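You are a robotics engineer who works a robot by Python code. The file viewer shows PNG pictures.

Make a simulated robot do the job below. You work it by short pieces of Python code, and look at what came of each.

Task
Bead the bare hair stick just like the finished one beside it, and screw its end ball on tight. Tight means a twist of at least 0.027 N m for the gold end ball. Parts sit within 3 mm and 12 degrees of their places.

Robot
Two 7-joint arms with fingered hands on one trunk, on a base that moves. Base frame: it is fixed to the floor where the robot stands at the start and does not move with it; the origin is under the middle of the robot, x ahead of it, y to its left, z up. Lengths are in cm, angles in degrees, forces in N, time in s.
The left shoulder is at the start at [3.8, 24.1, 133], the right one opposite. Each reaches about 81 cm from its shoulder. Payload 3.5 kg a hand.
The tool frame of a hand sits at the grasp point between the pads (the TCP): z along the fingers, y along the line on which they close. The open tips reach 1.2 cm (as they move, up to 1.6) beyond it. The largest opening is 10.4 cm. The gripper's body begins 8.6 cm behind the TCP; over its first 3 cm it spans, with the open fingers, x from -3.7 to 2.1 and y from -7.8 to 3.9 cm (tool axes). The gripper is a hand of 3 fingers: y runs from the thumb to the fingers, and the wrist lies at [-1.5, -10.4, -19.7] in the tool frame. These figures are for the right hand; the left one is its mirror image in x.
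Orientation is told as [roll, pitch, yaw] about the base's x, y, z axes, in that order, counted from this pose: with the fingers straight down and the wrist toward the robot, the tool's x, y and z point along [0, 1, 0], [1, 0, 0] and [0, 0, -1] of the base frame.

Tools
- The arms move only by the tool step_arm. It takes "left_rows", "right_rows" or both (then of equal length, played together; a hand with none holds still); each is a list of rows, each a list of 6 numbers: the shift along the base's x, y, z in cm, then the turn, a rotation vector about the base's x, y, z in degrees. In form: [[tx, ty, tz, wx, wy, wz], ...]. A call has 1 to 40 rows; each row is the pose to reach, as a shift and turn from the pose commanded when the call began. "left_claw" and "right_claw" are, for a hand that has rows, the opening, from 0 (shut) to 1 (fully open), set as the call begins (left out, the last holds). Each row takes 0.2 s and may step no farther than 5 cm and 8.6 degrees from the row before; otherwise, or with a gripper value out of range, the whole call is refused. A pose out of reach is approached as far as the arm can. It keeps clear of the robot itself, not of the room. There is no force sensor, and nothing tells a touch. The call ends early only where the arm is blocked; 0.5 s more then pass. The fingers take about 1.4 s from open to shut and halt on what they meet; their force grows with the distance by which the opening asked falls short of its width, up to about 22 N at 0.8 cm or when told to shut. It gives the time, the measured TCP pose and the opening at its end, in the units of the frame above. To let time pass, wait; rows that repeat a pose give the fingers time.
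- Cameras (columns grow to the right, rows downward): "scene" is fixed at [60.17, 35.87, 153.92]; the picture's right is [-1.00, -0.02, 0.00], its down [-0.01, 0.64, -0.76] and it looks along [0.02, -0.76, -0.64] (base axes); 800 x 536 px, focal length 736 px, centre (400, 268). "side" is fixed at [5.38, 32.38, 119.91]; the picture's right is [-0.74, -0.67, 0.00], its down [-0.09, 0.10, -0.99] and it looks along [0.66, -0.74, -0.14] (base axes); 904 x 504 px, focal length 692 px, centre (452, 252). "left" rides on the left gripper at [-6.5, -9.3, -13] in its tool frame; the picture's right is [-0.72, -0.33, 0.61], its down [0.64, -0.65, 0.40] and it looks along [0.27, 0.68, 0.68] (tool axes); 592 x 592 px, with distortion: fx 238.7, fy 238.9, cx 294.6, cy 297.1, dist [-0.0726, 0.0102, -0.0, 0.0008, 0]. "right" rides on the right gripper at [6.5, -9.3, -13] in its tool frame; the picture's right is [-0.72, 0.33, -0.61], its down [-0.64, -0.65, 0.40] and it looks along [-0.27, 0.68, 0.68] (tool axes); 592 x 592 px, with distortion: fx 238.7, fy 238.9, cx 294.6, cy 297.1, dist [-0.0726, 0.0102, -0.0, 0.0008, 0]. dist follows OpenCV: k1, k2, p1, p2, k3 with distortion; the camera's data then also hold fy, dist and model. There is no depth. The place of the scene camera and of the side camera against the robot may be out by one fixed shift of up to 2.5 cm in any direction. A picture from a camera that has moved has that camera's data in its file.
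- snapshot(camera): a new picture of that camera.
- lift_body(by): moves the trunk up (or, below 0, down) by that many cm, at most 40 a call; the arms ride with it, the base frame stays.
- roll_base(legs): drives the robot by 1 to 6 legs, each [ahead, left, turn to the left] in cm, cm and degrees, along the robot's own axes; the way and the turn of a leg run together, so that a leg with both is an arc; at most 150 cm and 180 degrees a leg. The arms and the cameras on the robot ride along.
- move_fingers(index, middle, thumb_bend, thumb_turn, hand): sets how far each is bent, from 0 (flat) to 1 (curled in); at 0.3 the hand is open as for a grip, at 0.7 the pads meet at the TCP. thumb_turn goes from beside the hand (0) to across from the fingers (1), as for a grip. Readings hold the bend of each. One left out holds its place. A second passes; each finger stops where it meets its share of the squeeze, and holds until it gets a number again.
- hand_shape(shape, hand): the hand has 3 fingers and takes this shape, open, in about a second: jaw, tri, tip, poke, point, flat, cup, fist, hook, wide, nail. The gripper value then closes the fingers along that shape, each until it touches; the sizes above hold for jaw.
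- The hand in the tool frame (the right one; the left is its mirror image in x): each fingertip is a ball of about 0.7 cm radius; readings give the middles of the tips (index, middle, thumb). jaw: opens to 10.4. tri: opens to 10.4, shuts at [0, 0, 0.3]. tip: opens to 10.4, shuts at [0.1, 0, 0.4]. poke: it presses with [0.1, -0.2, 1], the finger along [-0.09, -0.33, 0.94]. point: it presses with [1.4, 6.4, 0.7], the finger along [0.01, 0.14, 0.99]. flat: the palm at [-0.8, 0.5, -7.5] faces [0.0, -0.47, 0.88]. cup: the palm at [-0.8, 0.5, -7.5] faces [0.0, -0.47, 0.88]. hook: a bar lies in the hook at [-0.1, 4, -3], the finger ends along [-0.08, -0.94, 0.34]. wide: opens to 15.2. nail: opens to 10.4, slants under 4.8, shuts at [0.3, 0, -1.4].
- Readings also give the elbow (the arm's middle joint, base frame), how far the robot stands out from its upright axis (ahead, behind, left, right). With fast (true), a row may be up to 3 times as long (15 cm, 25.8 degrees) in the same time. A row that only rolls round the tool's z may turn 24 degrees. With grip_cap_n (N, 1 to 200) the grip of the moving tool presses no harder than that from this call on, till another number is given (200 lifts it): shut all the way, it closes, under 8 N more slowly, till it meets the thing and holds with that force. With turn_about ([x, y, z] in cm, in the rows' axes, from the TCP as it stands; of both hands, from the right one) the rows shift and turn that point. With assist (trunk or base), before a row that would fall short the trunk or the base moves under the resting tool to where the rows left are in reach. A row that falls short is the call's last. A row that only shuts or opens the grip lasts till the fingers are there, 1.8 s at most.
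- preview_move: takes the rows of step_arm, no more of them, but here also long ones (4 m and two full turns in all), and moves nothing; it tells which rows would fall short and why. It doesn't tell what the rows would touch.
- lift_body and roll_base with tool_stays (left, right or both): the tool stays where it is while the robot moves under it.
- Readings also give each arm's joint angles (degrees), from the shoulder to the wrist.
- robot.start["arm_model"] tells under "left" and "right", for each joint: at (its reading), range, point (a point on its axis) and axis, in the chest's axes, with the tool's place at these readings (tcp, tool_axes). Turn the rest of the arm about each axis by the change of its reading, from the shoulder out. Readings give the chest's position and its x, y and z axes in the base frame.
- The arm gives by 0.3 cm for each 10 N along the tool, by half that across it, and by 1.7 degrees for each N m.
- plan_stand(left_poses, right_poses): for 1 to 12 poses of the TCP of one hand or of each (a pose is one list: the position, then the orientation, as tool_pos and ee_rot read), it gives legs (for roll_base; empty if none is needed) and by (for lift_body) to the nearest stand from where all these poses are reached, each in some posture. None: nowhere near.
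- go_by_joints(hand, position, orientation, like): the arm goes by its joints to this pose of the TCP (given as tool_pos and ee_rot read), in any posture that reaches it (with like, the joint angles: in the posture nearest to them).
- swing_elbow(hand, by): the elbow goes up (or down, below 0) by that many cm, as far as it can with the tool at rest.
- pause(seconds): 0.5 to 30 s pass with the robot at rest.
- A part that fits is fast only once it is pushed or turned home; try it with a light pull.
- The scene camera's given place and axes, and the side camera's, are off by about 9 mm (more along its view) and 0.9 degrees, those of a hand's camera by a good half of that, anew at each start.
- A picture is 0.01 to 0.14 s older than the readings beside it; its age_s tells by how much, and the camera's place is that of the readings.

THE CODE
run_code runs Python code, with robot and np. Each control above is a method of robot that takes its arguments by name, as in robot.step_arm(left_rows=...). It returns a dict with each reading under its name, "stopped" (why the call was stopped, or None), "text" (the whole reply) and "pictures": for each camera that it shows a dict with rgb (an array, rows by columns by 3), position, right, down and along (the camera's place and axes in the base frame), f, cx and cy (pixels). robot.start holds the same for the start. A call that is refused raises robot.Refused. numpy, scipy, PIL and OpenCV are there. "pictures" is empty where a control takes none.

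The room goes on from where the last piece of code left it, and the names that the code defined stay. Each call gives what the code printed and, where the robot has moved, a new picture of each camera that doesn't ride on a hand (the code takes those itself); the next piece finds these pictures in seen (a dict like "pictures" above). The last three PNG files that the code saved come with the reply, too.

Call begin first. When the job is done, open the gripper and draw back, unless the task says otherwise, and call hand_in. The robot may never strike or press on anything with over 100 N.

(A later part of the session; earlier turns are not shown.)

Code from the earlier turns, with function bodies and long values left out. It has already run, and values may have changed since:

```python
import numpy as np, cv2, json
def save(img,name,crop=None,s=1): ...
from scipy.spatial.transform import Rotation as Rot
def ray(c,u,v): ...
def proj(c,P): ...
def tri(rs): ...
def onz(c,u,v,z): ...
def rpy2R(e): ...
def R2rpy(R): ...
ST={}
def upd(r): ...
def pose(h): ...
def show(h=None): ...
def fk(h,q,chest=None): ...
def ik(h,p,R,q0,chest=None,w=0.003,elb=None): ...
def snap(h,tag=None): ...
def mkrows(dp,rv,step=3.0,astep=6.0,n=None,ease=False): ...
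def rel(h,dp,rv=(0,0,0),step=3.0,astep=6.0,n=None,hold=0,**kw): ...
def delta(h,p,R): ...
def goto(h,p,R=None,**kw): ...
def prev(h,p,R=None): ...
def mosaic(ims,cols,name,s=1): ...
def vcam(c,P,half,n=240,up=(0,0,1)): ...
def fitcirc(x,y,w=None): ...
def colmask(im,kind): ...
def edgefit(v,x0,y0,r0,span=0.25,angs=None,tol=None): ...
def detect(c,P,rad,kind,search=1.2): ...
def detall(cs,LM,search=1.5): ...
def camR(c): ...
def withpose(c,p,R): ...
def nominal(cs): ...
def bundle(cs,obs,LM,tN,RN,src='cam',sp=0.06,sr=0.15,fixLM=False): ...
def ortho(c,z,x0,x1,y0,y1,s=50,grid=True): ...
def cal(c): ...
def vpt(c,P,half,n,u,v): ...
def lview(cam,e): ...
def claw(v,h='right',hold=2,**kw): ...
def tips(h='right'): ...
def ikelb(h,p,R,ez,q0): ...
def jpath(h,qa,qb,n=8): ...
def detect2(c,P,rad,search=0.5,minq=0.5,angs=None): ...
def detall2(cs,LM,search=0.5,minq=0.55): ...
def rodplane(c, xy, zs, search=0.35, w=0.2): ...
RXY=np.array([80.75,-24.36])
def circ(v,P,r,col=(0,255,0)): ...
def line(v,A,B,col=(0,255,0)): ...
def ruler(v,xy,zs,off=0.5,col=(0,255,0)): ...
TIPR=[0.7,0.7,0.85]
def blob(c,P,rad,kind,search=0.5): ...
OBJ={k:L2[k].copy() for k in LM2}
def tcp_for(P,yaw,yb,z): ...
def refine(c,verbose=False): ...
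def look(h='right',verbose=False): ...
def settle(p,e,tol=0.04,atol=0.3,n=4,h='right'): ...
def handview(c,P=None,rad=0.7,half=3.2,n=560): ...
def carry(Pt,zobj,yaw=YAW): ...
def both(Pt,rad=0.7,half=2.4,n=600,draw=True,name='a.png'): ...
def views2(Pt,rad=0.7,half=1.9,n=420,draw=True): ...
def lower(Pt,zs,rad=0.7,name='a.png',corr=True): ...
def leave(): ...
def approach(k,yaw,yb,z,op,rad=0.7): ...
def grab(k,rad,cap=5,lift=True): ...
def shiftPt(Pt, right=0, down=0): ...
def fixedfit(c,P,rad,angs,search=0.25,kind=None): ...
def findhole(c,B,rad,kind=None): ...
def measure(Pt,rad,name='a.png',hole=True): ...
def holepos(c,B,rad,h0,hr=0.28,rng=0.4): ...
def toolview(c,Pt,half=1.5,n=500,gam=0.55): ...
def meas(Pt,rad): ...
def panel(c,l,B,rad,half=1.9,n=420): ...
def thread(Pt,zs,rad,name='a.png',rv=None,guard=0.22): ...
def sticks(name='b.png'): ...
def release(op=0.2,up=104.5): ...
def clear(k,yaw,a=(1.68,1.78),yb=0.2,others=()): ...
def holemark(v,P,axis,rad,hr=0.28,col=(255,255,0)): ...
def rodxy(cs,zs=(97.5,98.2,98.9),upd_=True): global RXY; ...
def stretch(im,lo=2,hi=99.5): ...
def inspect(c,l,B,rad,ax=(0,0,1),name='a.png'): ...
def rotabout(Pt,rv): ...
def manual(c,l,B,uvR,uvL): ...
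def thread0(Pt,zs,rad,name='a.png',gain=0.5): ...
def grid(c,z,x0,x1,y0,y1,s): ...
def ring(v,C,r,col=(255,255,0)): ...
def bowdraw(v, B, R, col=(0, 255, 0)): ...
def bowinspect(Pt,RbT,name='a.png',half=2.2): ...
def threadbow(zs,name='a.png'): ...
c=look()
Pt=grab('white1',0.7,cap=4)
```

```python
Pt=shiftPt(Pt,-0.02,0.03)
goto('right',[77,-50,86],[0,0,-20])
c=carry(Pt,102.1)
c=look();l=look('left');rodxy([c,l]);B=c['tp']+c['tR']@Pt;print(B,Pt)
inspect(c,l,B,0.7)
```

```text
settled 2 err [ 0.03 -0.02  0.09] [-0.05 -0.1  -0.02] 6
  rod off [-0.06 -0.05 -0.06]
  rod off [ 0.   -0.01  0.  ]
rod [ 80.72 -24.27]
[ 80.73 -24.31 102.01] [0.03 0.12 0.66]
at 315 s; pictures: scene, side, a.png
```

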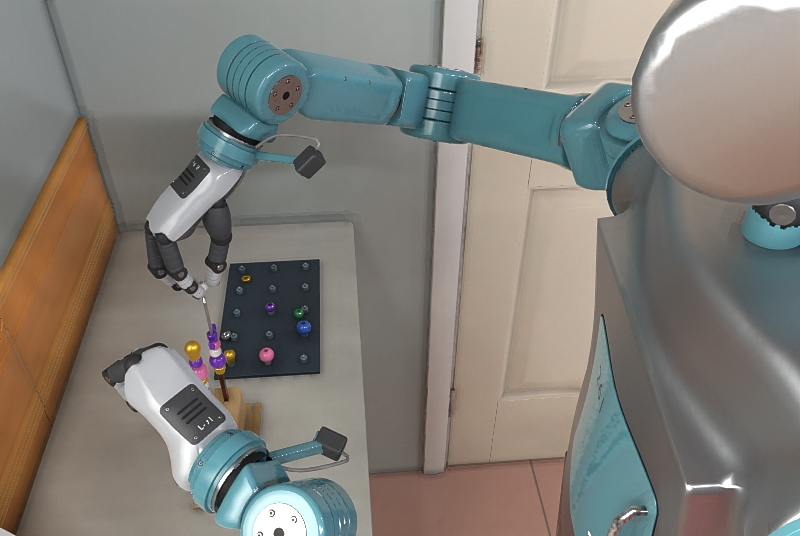

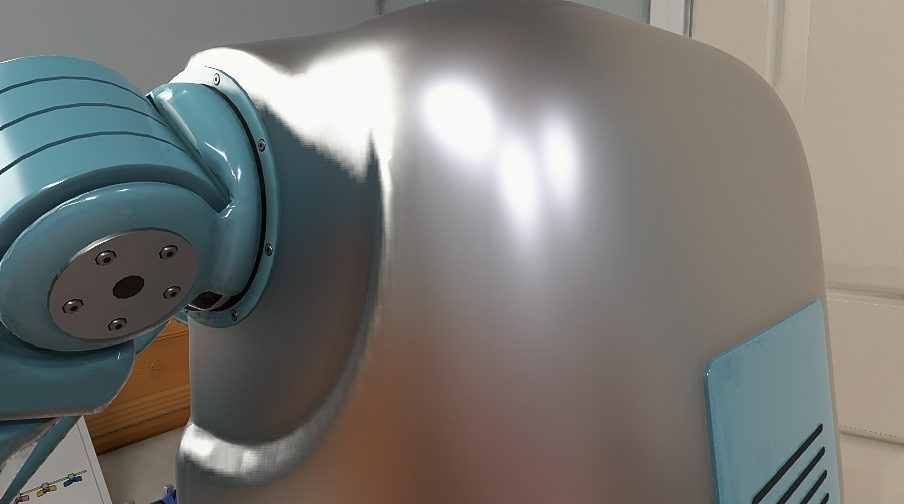

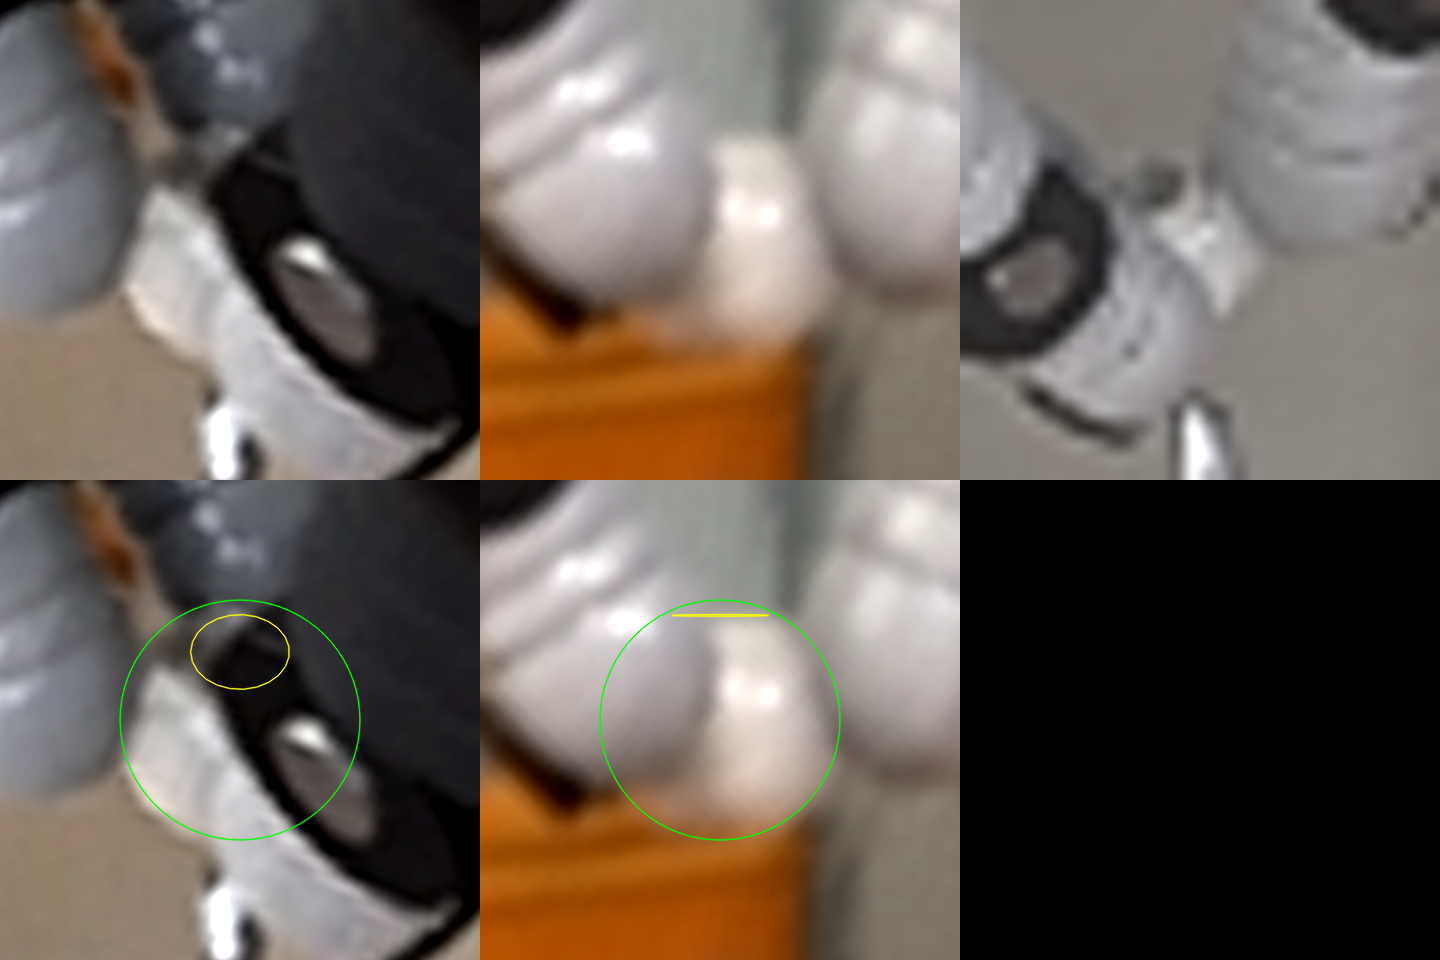

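```python
Pt=manual(c,l,B,(241,252),(735,238))
rotabout(Pt,[6,-5,0])
c,l,B=thread0(Pt,[101.5,101.25,100.85,100.4],0.7)
```

```text
[ 80.63 -24.32 102.02] [0.0, 0.0] [0.08 0.03 0.65]
101.5 bead [ 80.75 -24.26 101.44] w 0.24 [[0.9, 0.73, 0.4], [-0.85, 1.01, 0.39], [-0.02, -1.05, 0.48]]
101.25 bead [ 80.75 -24.25 101.3 ] w 0.24 [[0.9, 0.73, 0.4], [-0.85, 1.01, 0.39], [-0.02, -1.05, 0.48]]
100.85 bead [ 80.74 -24.27 101.08] w 0.24 [[0.9, 0.73, 0.4], [-0.85, 1.01, 0.39], [0.01, -1.0, 0.33]]
100.4 bead [ 80.7  -24.24 100.19] w 0.24 [[0.78, 0.78, 0.44], [-0.94, 0.87, 0.46], [-0.02, -0.85, 0.3]]
at 320 s; pictures: scene, side, a.png
```

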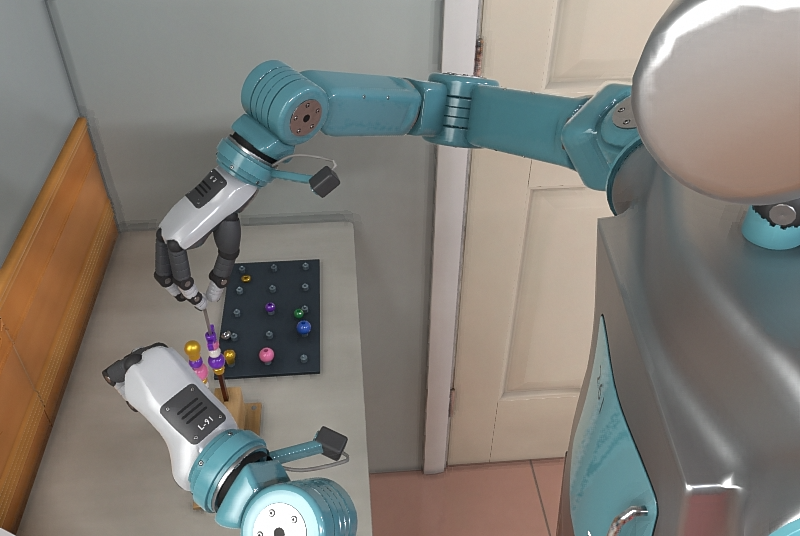

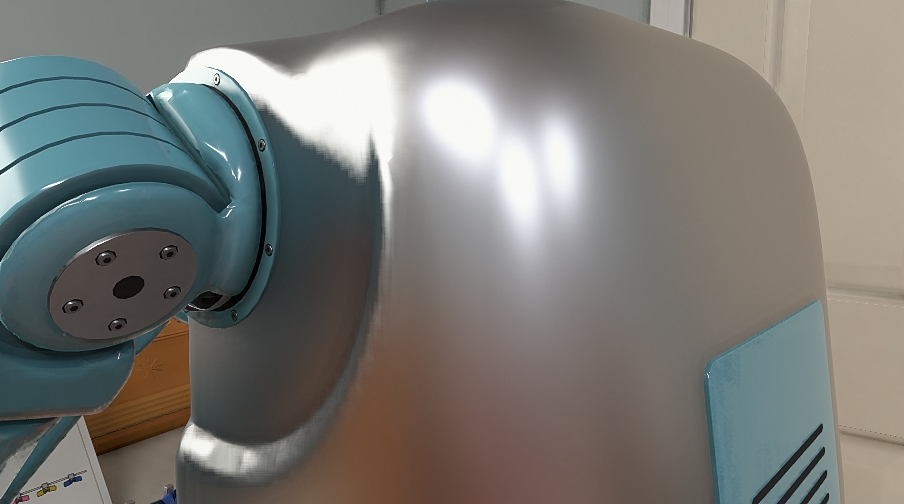

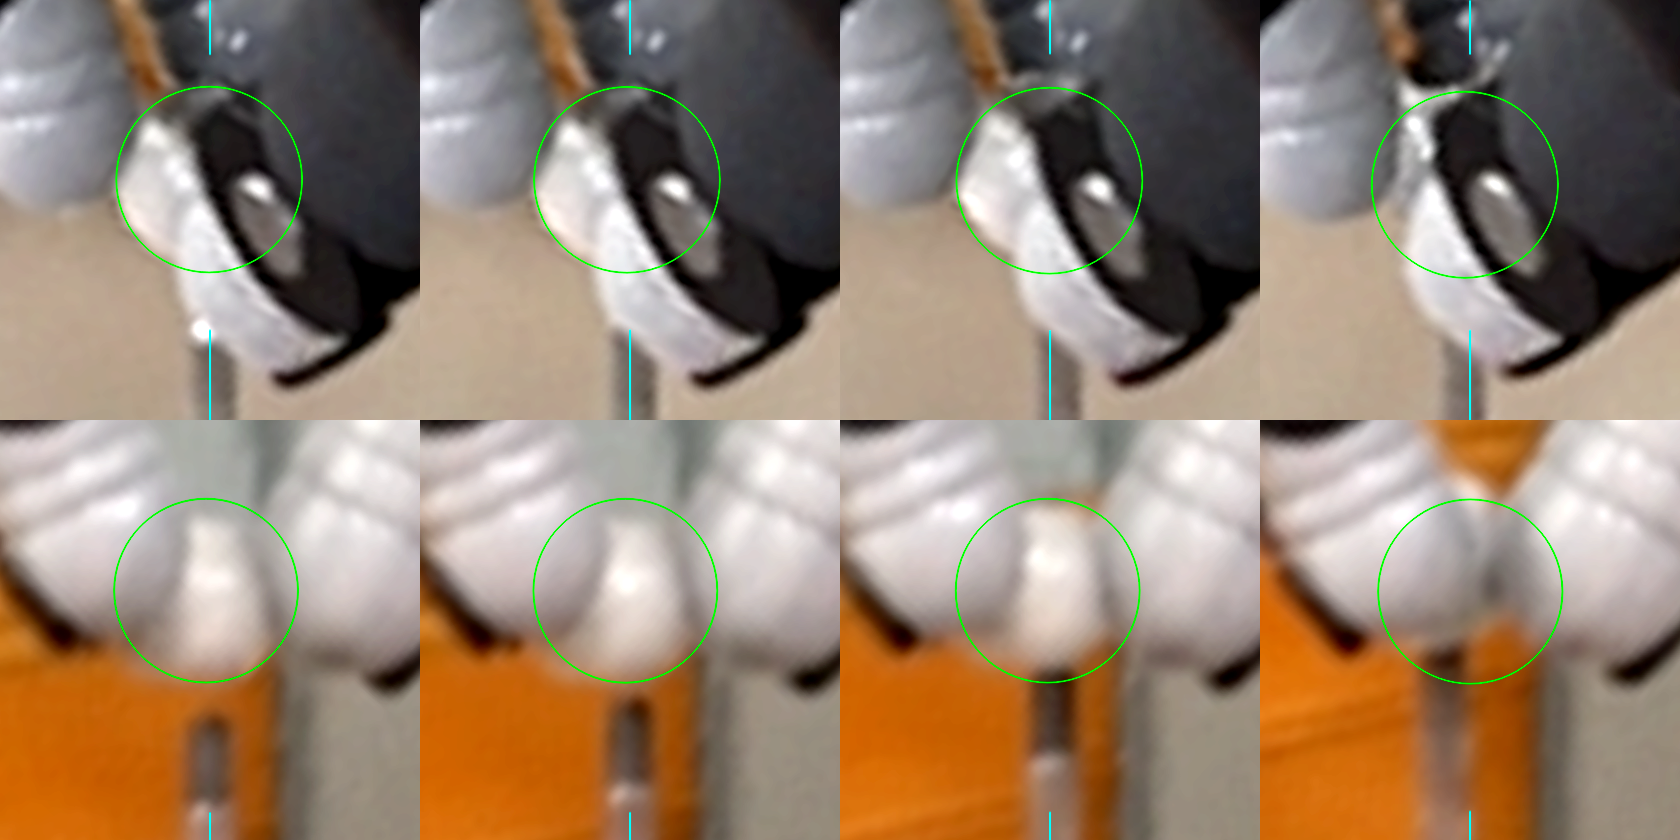

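```python
c=look();l=look('left');print(c['tp'],R2rpy(c['tR']),ST['right_fingertips'],ST['right_gripper_width'])
rodxy([c,l],upd_=False)
inspect(c,l,B+[0,0,0.4],0.7)
```

```text
[ 80.67 -24.38 100.83] [ 2.13 -7.3  34.86] [[0.78, 0.78, 0.44], [-0.94, 0.87, 0.46], [-0.02, -0.85, 0.3]] 0.24
  rod off [-0.05 -0.06 -0.01]
  rod off [-0.16 -0.16 -0.16]
rod [ 80.87 -24.21]
at 320 s; pictures: a.png
```

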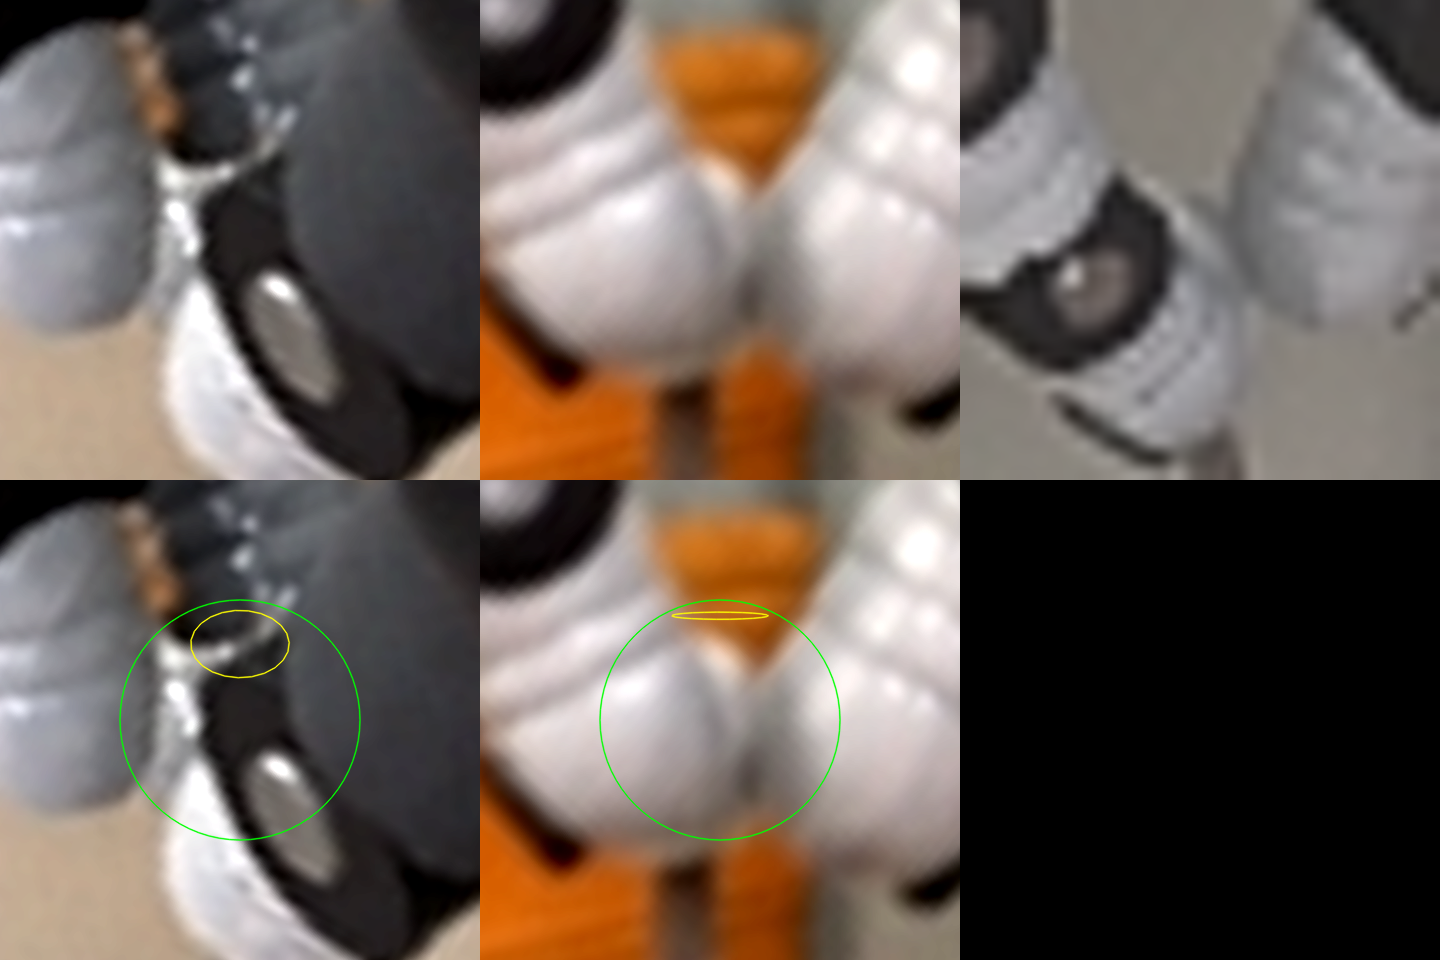

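```python
sc=robot.snapshot(camera='scene')['pictures']['scene']['rgb']
save(sc,'a.png',(90,215,390,536),3.6)
mosaic([vcam(c,[80.7,-24.3,99],4.5,800)['rgb'],vcam(l,[80.7,-24.3,99],4.5,800)['rgb']],2,'b.png')
mosaic([c['rgb'],l['rgb']],2,'c.png',1.5)
```

```text
at 320 s; pictures: a.png, b.png, c.png
```

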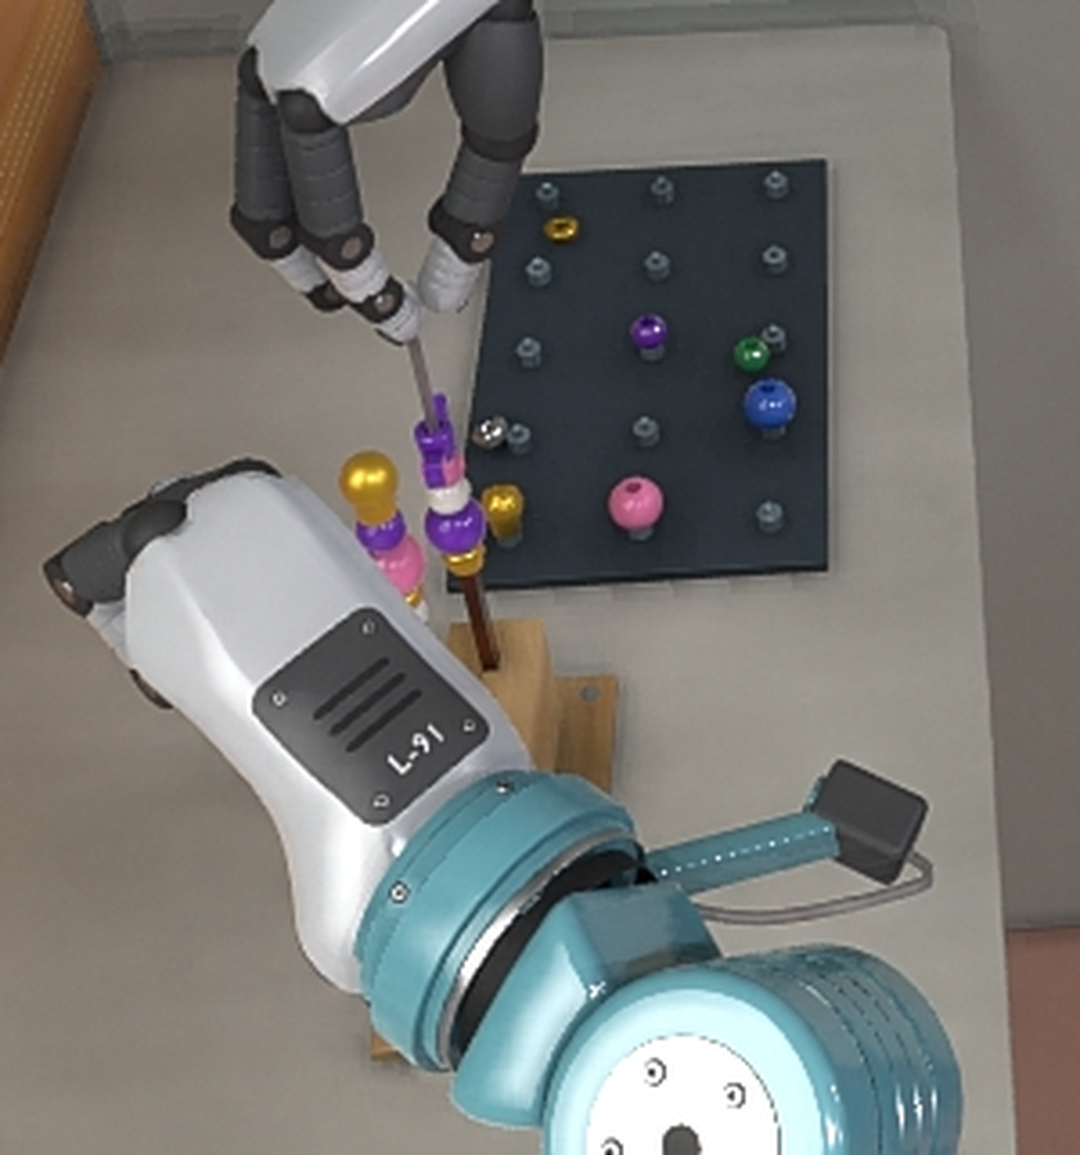

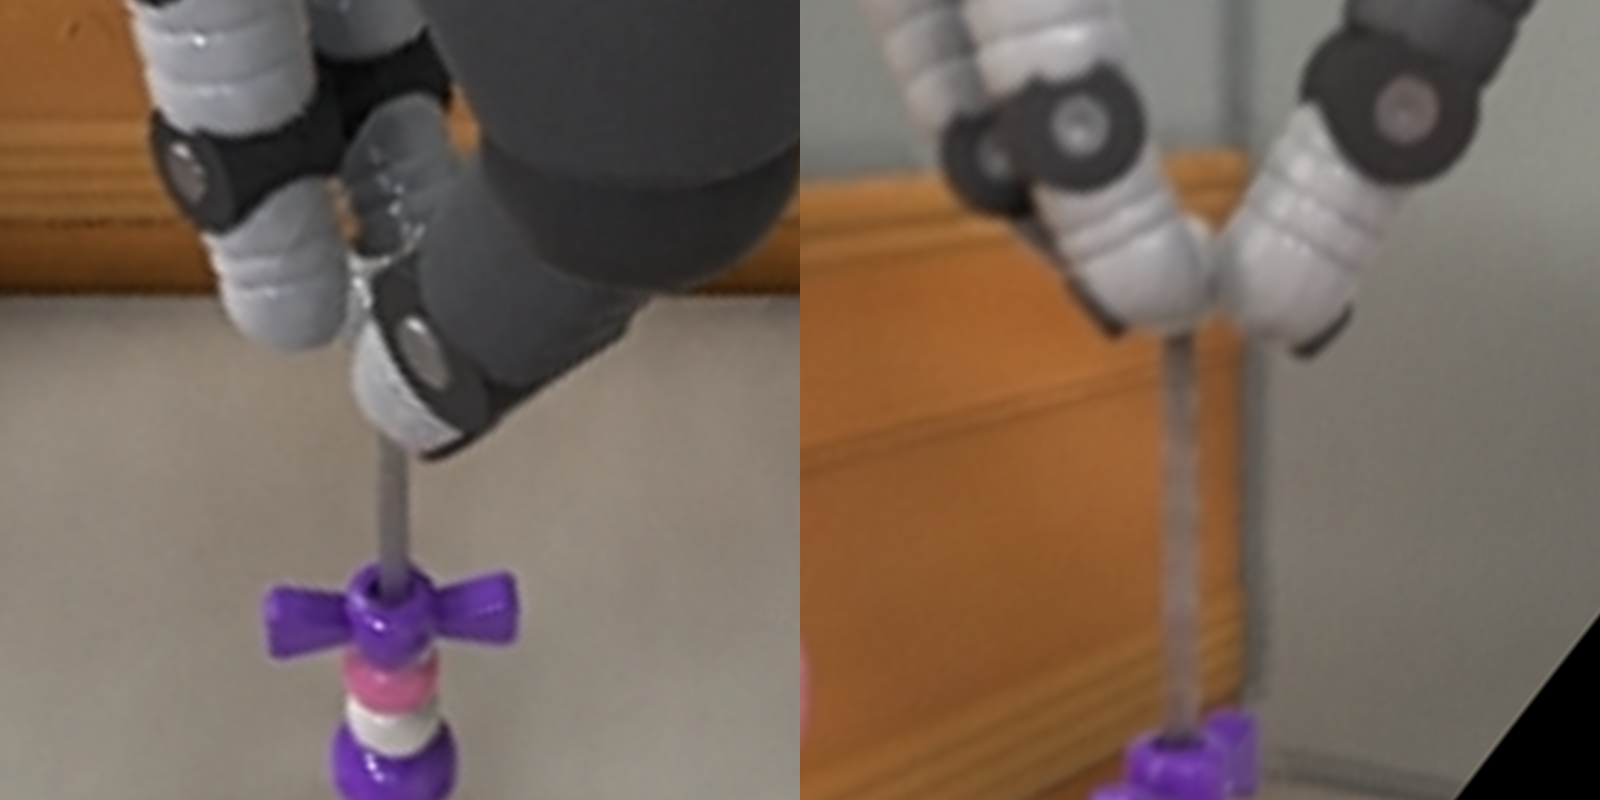

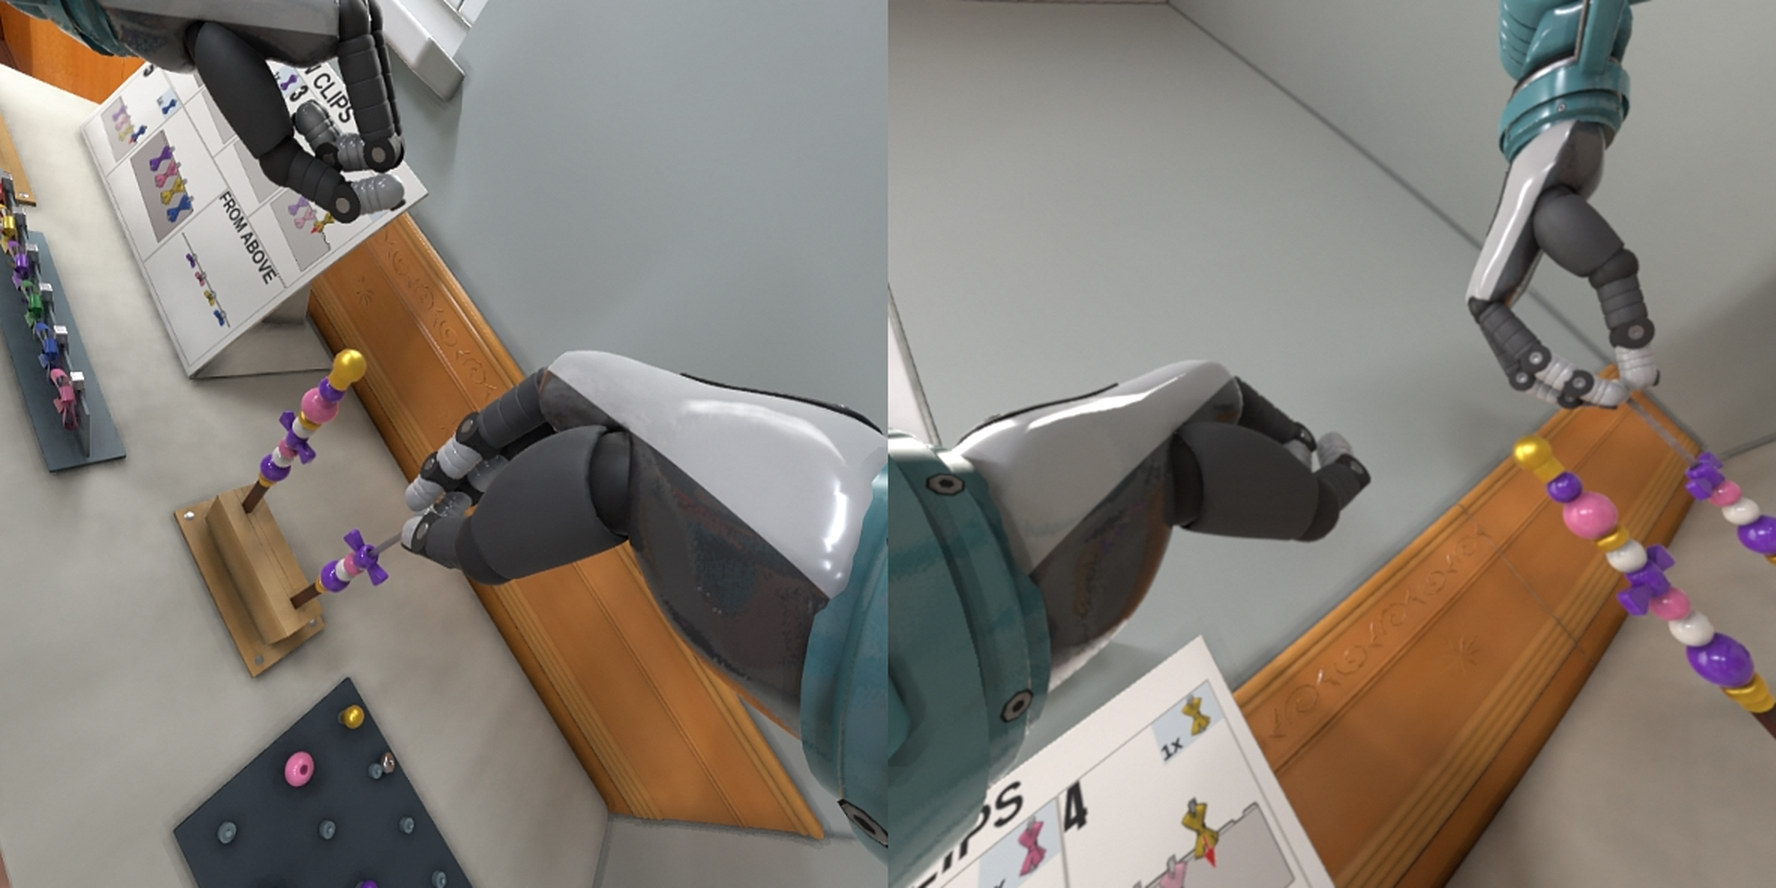

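```python
Pt=c['tR'].T@(np.array([81.0,-24.1,100.48])-c['tp']);print(Pt)
rv=np.array([6,-7,0.]);Bn=np.array([80.82,-24.26,100.5])
Rn=Rot.from_rotvec(rv,degrees=True).as_matrix()@c['tR']
rel('right',Bn-Rn@Pt-c['tp'],rv,n=8,hold=1)
c=look();l=look('left');B=c['tp']+c['tR']@Pt;print(B,R2rpy(c['tR']),ST['right_fingertips'],ST['right_gripper_width'])
rodxy([c,l],upd_=False)
inspect(c,l,B,0.7)
```

```text
[0.03 0.39 0.4 ]
[ 80.84 -24.27 100.46] [  3.04 -16.65  34.77] [[0.8, 0.69, 0.29], [-0.98, 1.04, 0.4], [-0.02, -0.85, 0.3]] 0.25
  rod off [0.02 0.11 0.01]
  rod off [-0.03 -0.03 -0.01]
rod [ 80.77 -24.28]
at 322 s; pictures: scene, side, a.png
```

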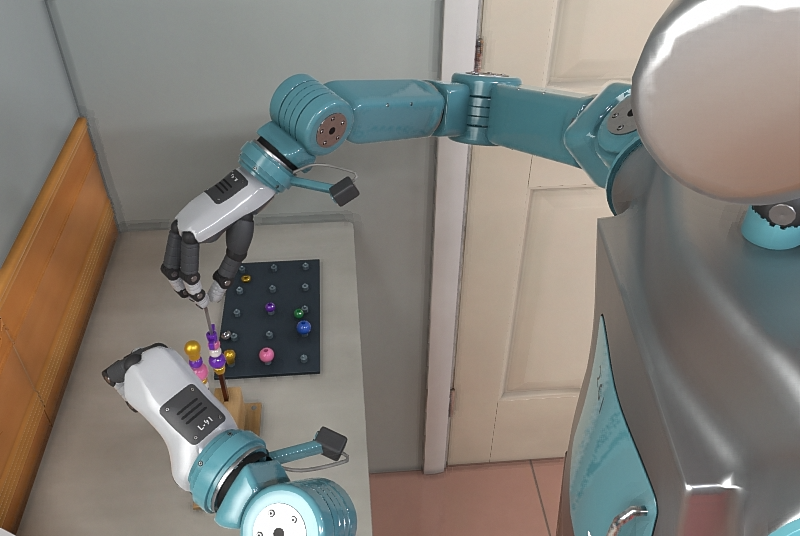

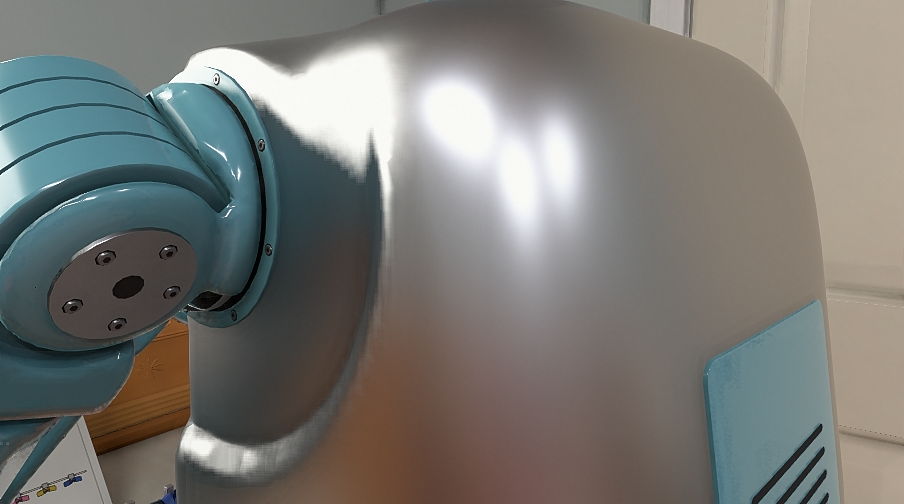

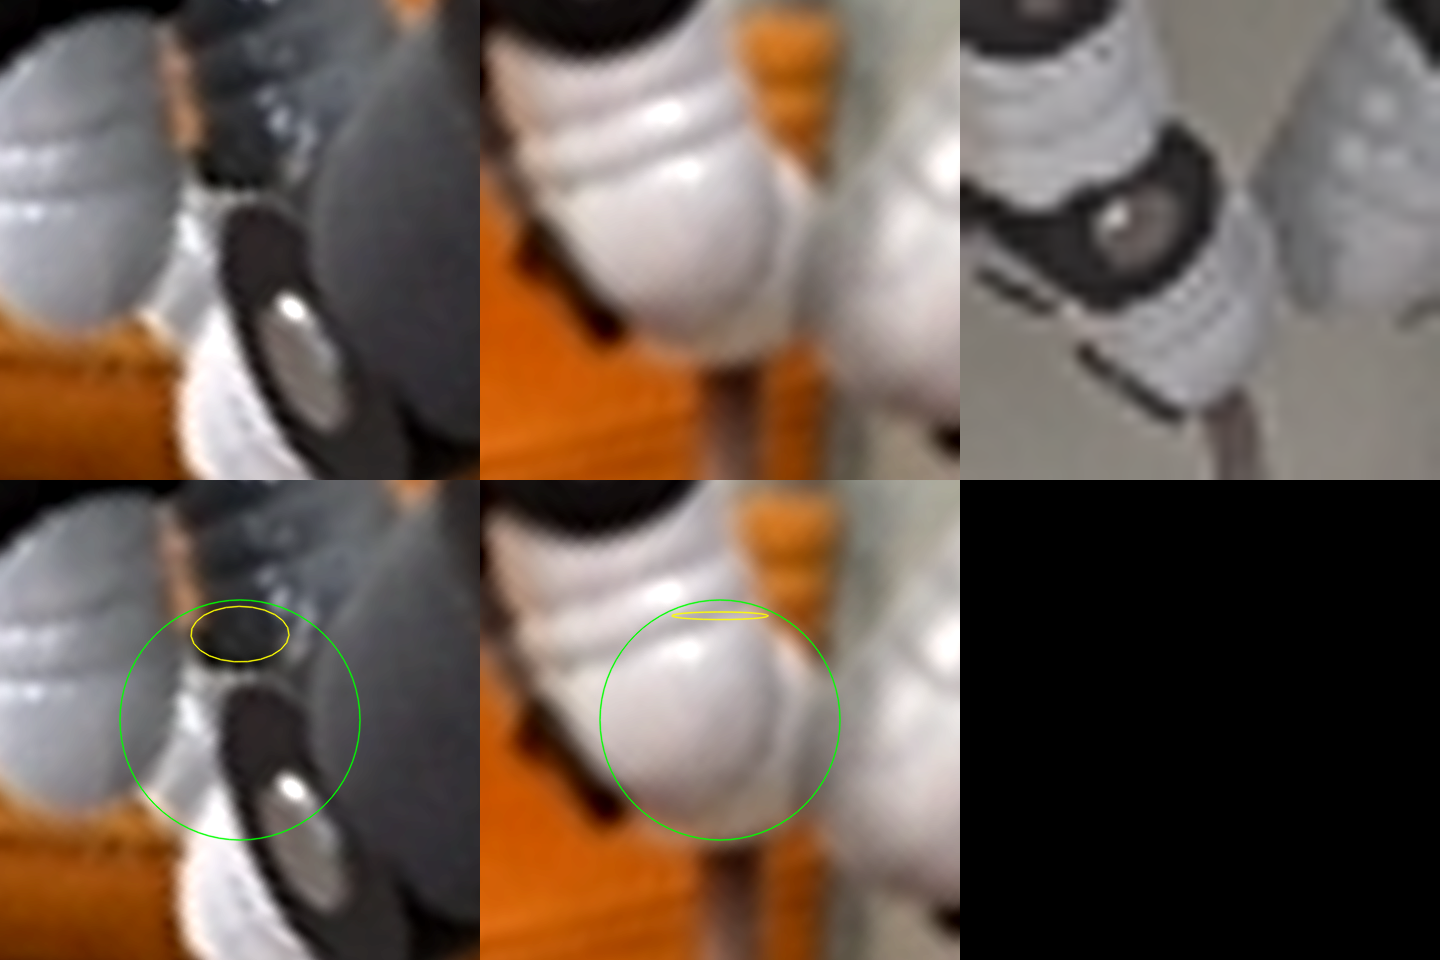

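```python
def thread0(Pt,zs,rad,name='a.png',gain=0.5,stall=0.14):
    top=[];bot=[];c=look();B=c['tp']+c['tR']@Pt;ok=True
    for z in zs:
        d=np.r_[RXY,z]-B
        if np.linalg.norm(d[:2])<0.14: d[:2]*=gain
        rel('right',d,step=0.2,hold=1)
        c=look();l=look('left');B=c['tp']+c['tR']@Pt
        ims=panel(c,l,B,rad,half=1.6);top.append(stretch(ims[0].astype(float)));bot.append(stretch(ims[1].astype(float)))
        print(z,'bead',B,'w',ST['right_gripper_width'],ST['right_fingertips'])
        if B[2]-z>stall: print('STALL');ok=False;break
    mosaic(top+bot,len(top),name);return c,l,B,ok
Pt=manual(c,l,B,(242,252),(722,251))
RXY=np.array([80.79,-24.29])
c,l,B,ok=thread0(Pt,[100.15,99.85,99.4],0.7)
```

```text
[ 80.83 -24.29 100.39] [0.01, 0.01] [0.02 0.35 0.47]
100.15 bead [ 80.81 -24.32 100.16] w 0.25 [[0.8, 0.69, 0.29], [-0.98, 1.04, 0.4], [-0.02, -0.85, 0.3]]
99.85 bead [ 80.82 -24.31  99.9 ] w 0.25 [[0.8, 0.69, 0.29], [-0.98, 1.04, 0.4], [-0.02, -0.85, 0.3]]
99.4 bead [ 80.72 -24.35  99.4 ] w 0.25 [[0.8, 0.69, 0.29], [-0.98, 1.04, 0.4], [-0.02, -0.85, 0.3]]
at 325 s; pictures: scene, side, a.png
```

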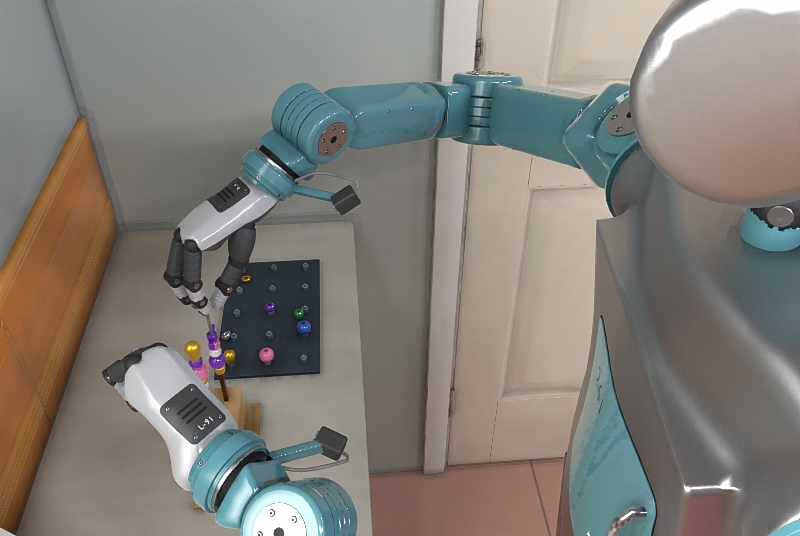

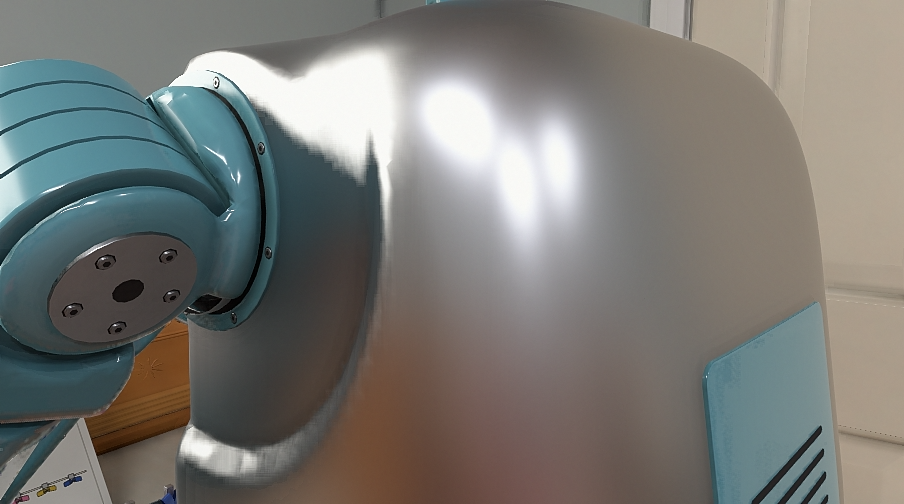

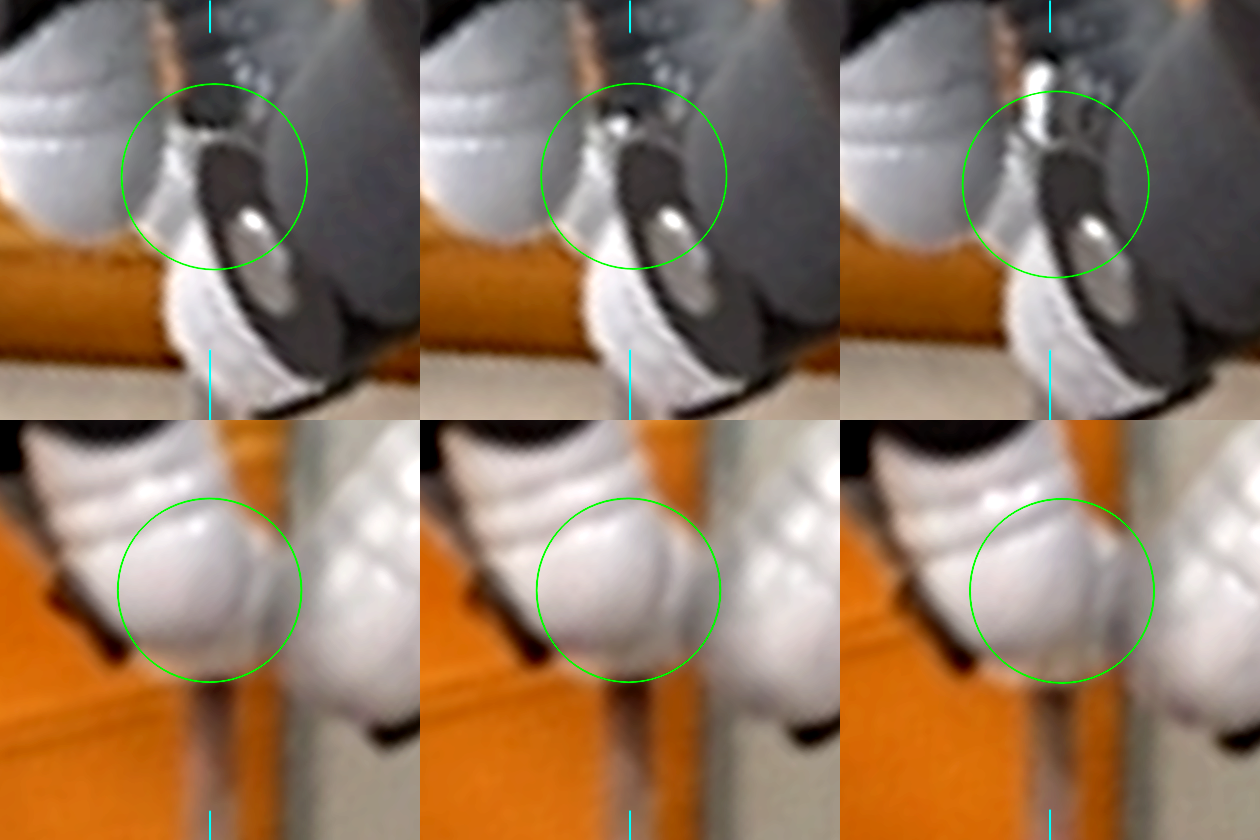

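```python
release(0.2)
goto('right',[80,-32,104],[0,0,30],hold=1)
upd(robot.hand_shape(shape='nail',hand='right'));claw(0.23,hold=5)
goto('right',[80.5,-27,102.5],[0,0,33],hold=1)
c=look();l=look('left');print(ST['right_fingertips'],ST['right_gripper_width'])
Q=c['tp']+c['tR']@[0.3,0,-1]
v=vcam(l,Q,3,700)
for z in(-0.4,-0.6,-0.8): line(v,c['tp']+c['tR']@[0.3,-3,z],c['tp']+c['tR']@[0.3,3,z])
for y in(-1.5,-1,0,1,1.5): line(v,c['tp']+c['tR']@[0.3,y,-0.4],c['tp']+c['tR']@[0.3,y,0.2])
w=vcam(c,Q,3,700)
for t,r in zip(tips(),TIPR): circ(w,c['tp']+c['tR']@t,r);circ(v,c['tp']+c['tR']@t,r,(255,0,0))
mosaic([w['rgb'],v['rgb']],2,'a.png')
```

```text
[[0.17, 1.87, -1.39], [-0.97, -0.37, -4.7], [0.22, -2.07, -1.54]] 2.43
at 337 s; pictures: scene, side, b.png, a.png
```

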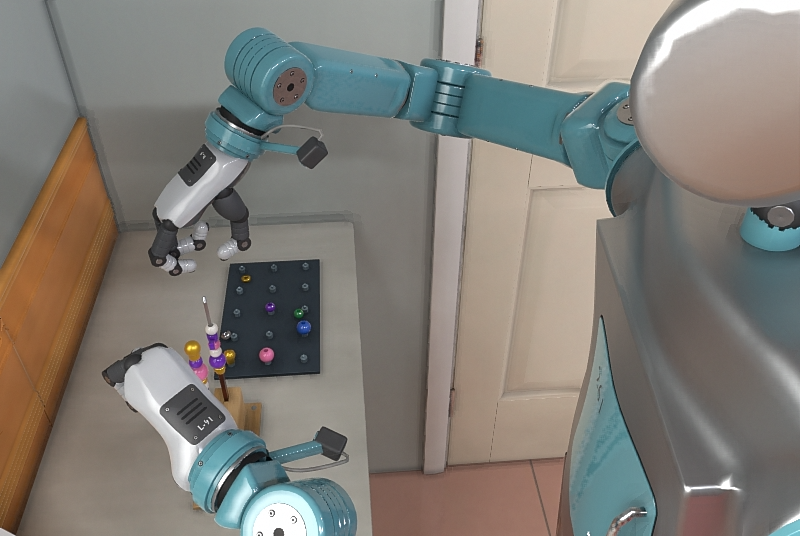

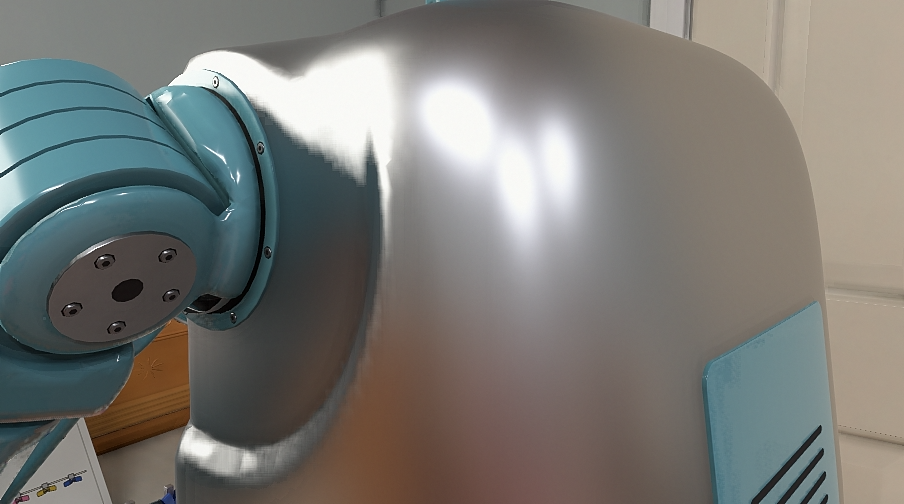

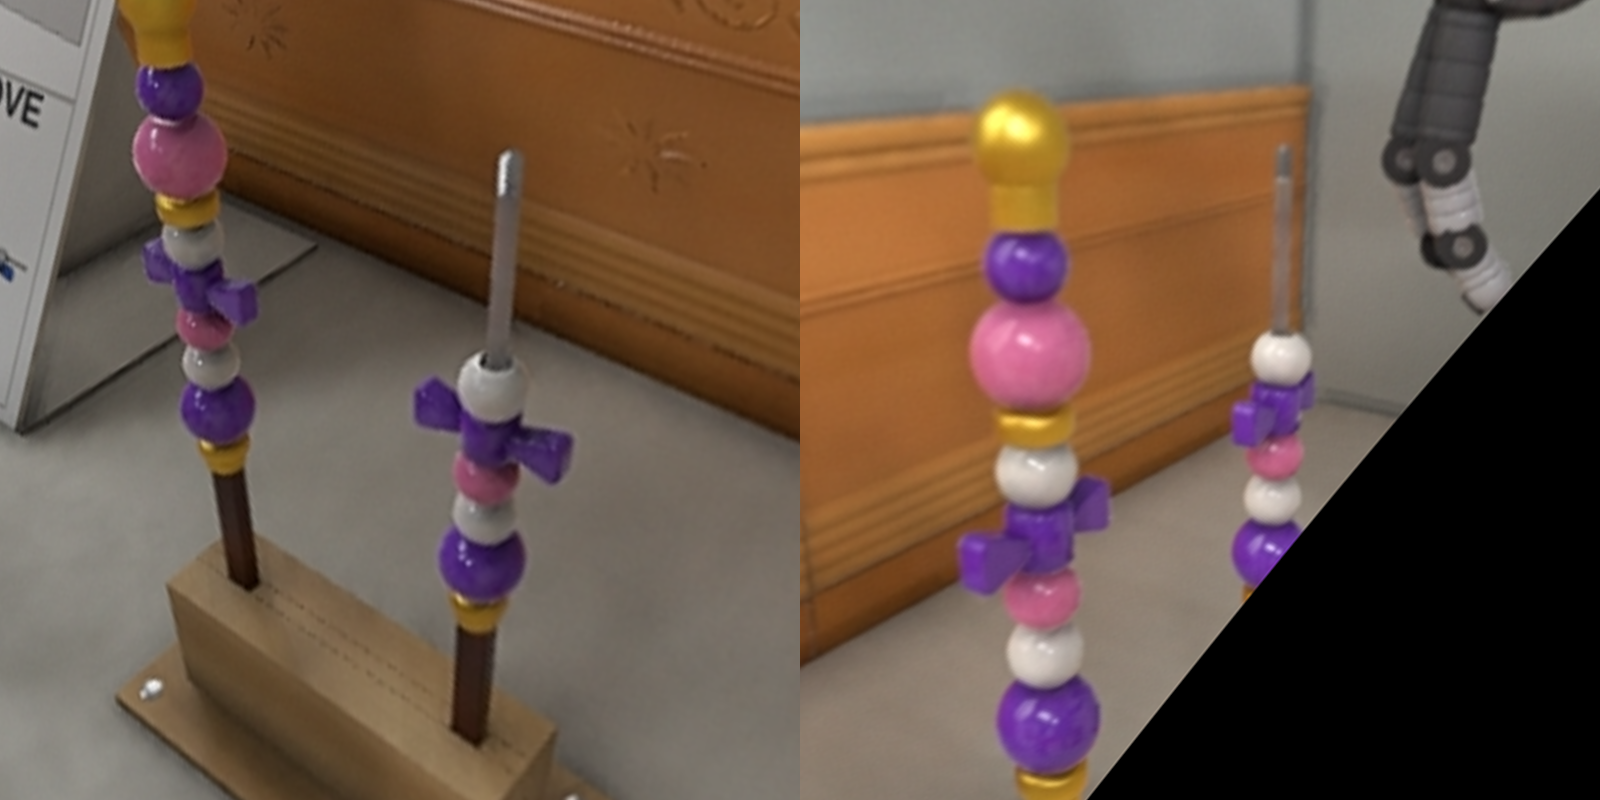

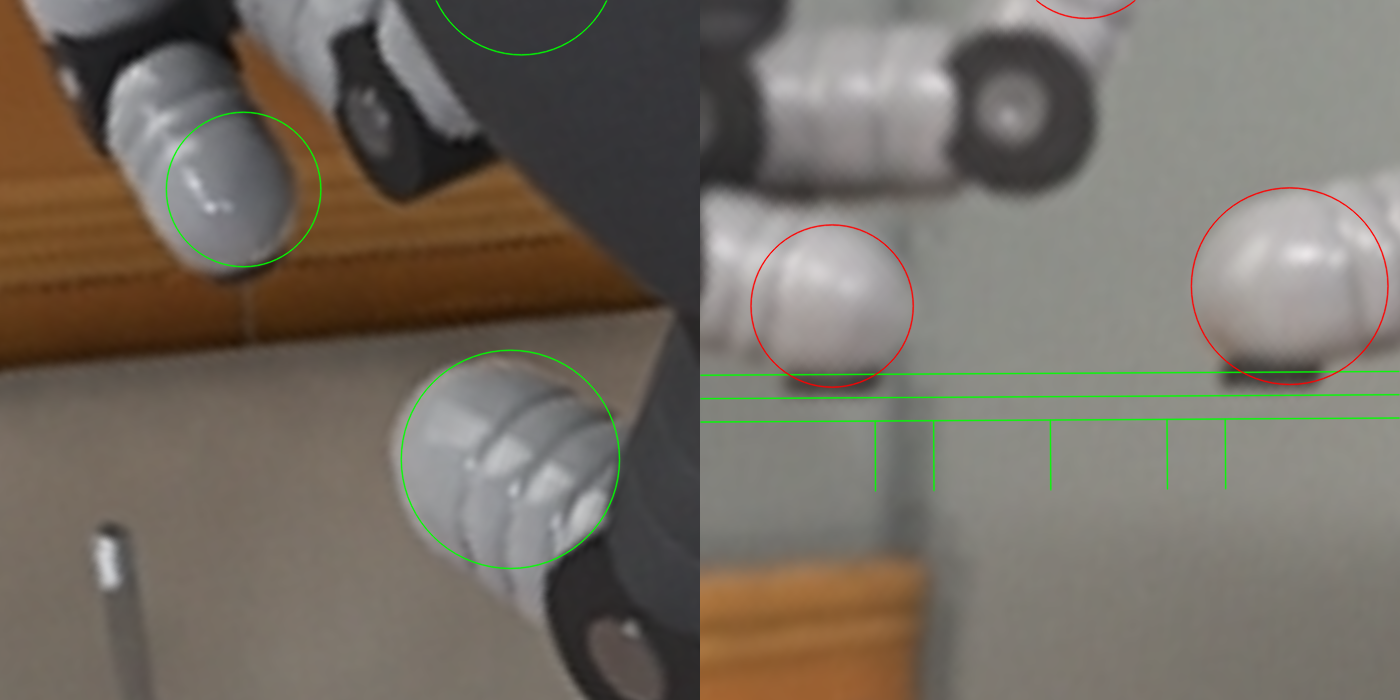

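```python
P=OBJ['gold2'].copy();yaw=3;R=rpy2R([0,0,yaw]);p=P-R@np.array([0.33,-0.02,0]);p[2]=77.95
goto('right',[80.5,-34,103],[0,0,25]);goto('right',[82,-44,94],[0,0,10]);goto('right',np.r_[p[:2],84],[0,0,yaw])
c1=settle(p+[0,0,2.2],[0,0,yaw],tol=0.08,atol=0.5,n=2)
c2=settle(p+[0,0,0.45],[0,0,yaw],tol=0.06,atol=0.4,n=3)
ims=[]
for k in(c1,c2):
    v=handview(k,P,0,half=2.8);ring(v,P+[0,0,0.25],0.28);ring(v,P,0.7,(0,255,0));ims.append(v['rgb'])
mosaic(ims,2,'a.png');show('right')
```

```text
settled 1 err [ 0.02 -0.05 -0.  ] [-0.17  0.2   0.03] 3
settled 3 err [-0.02  0.05 -0.02] [-0.15  0.13 -0.02] 3
right [83.9, -52.57, 78.45] [0.1, -0.1, 3.0] w 2.43 elb [46.58, -52.98, 105.76] q [47.3, 60.4, -48.8, 69.2, 71.2, -39.5, -1.0]
at 345 s; pictures: scene, side, a.png
```

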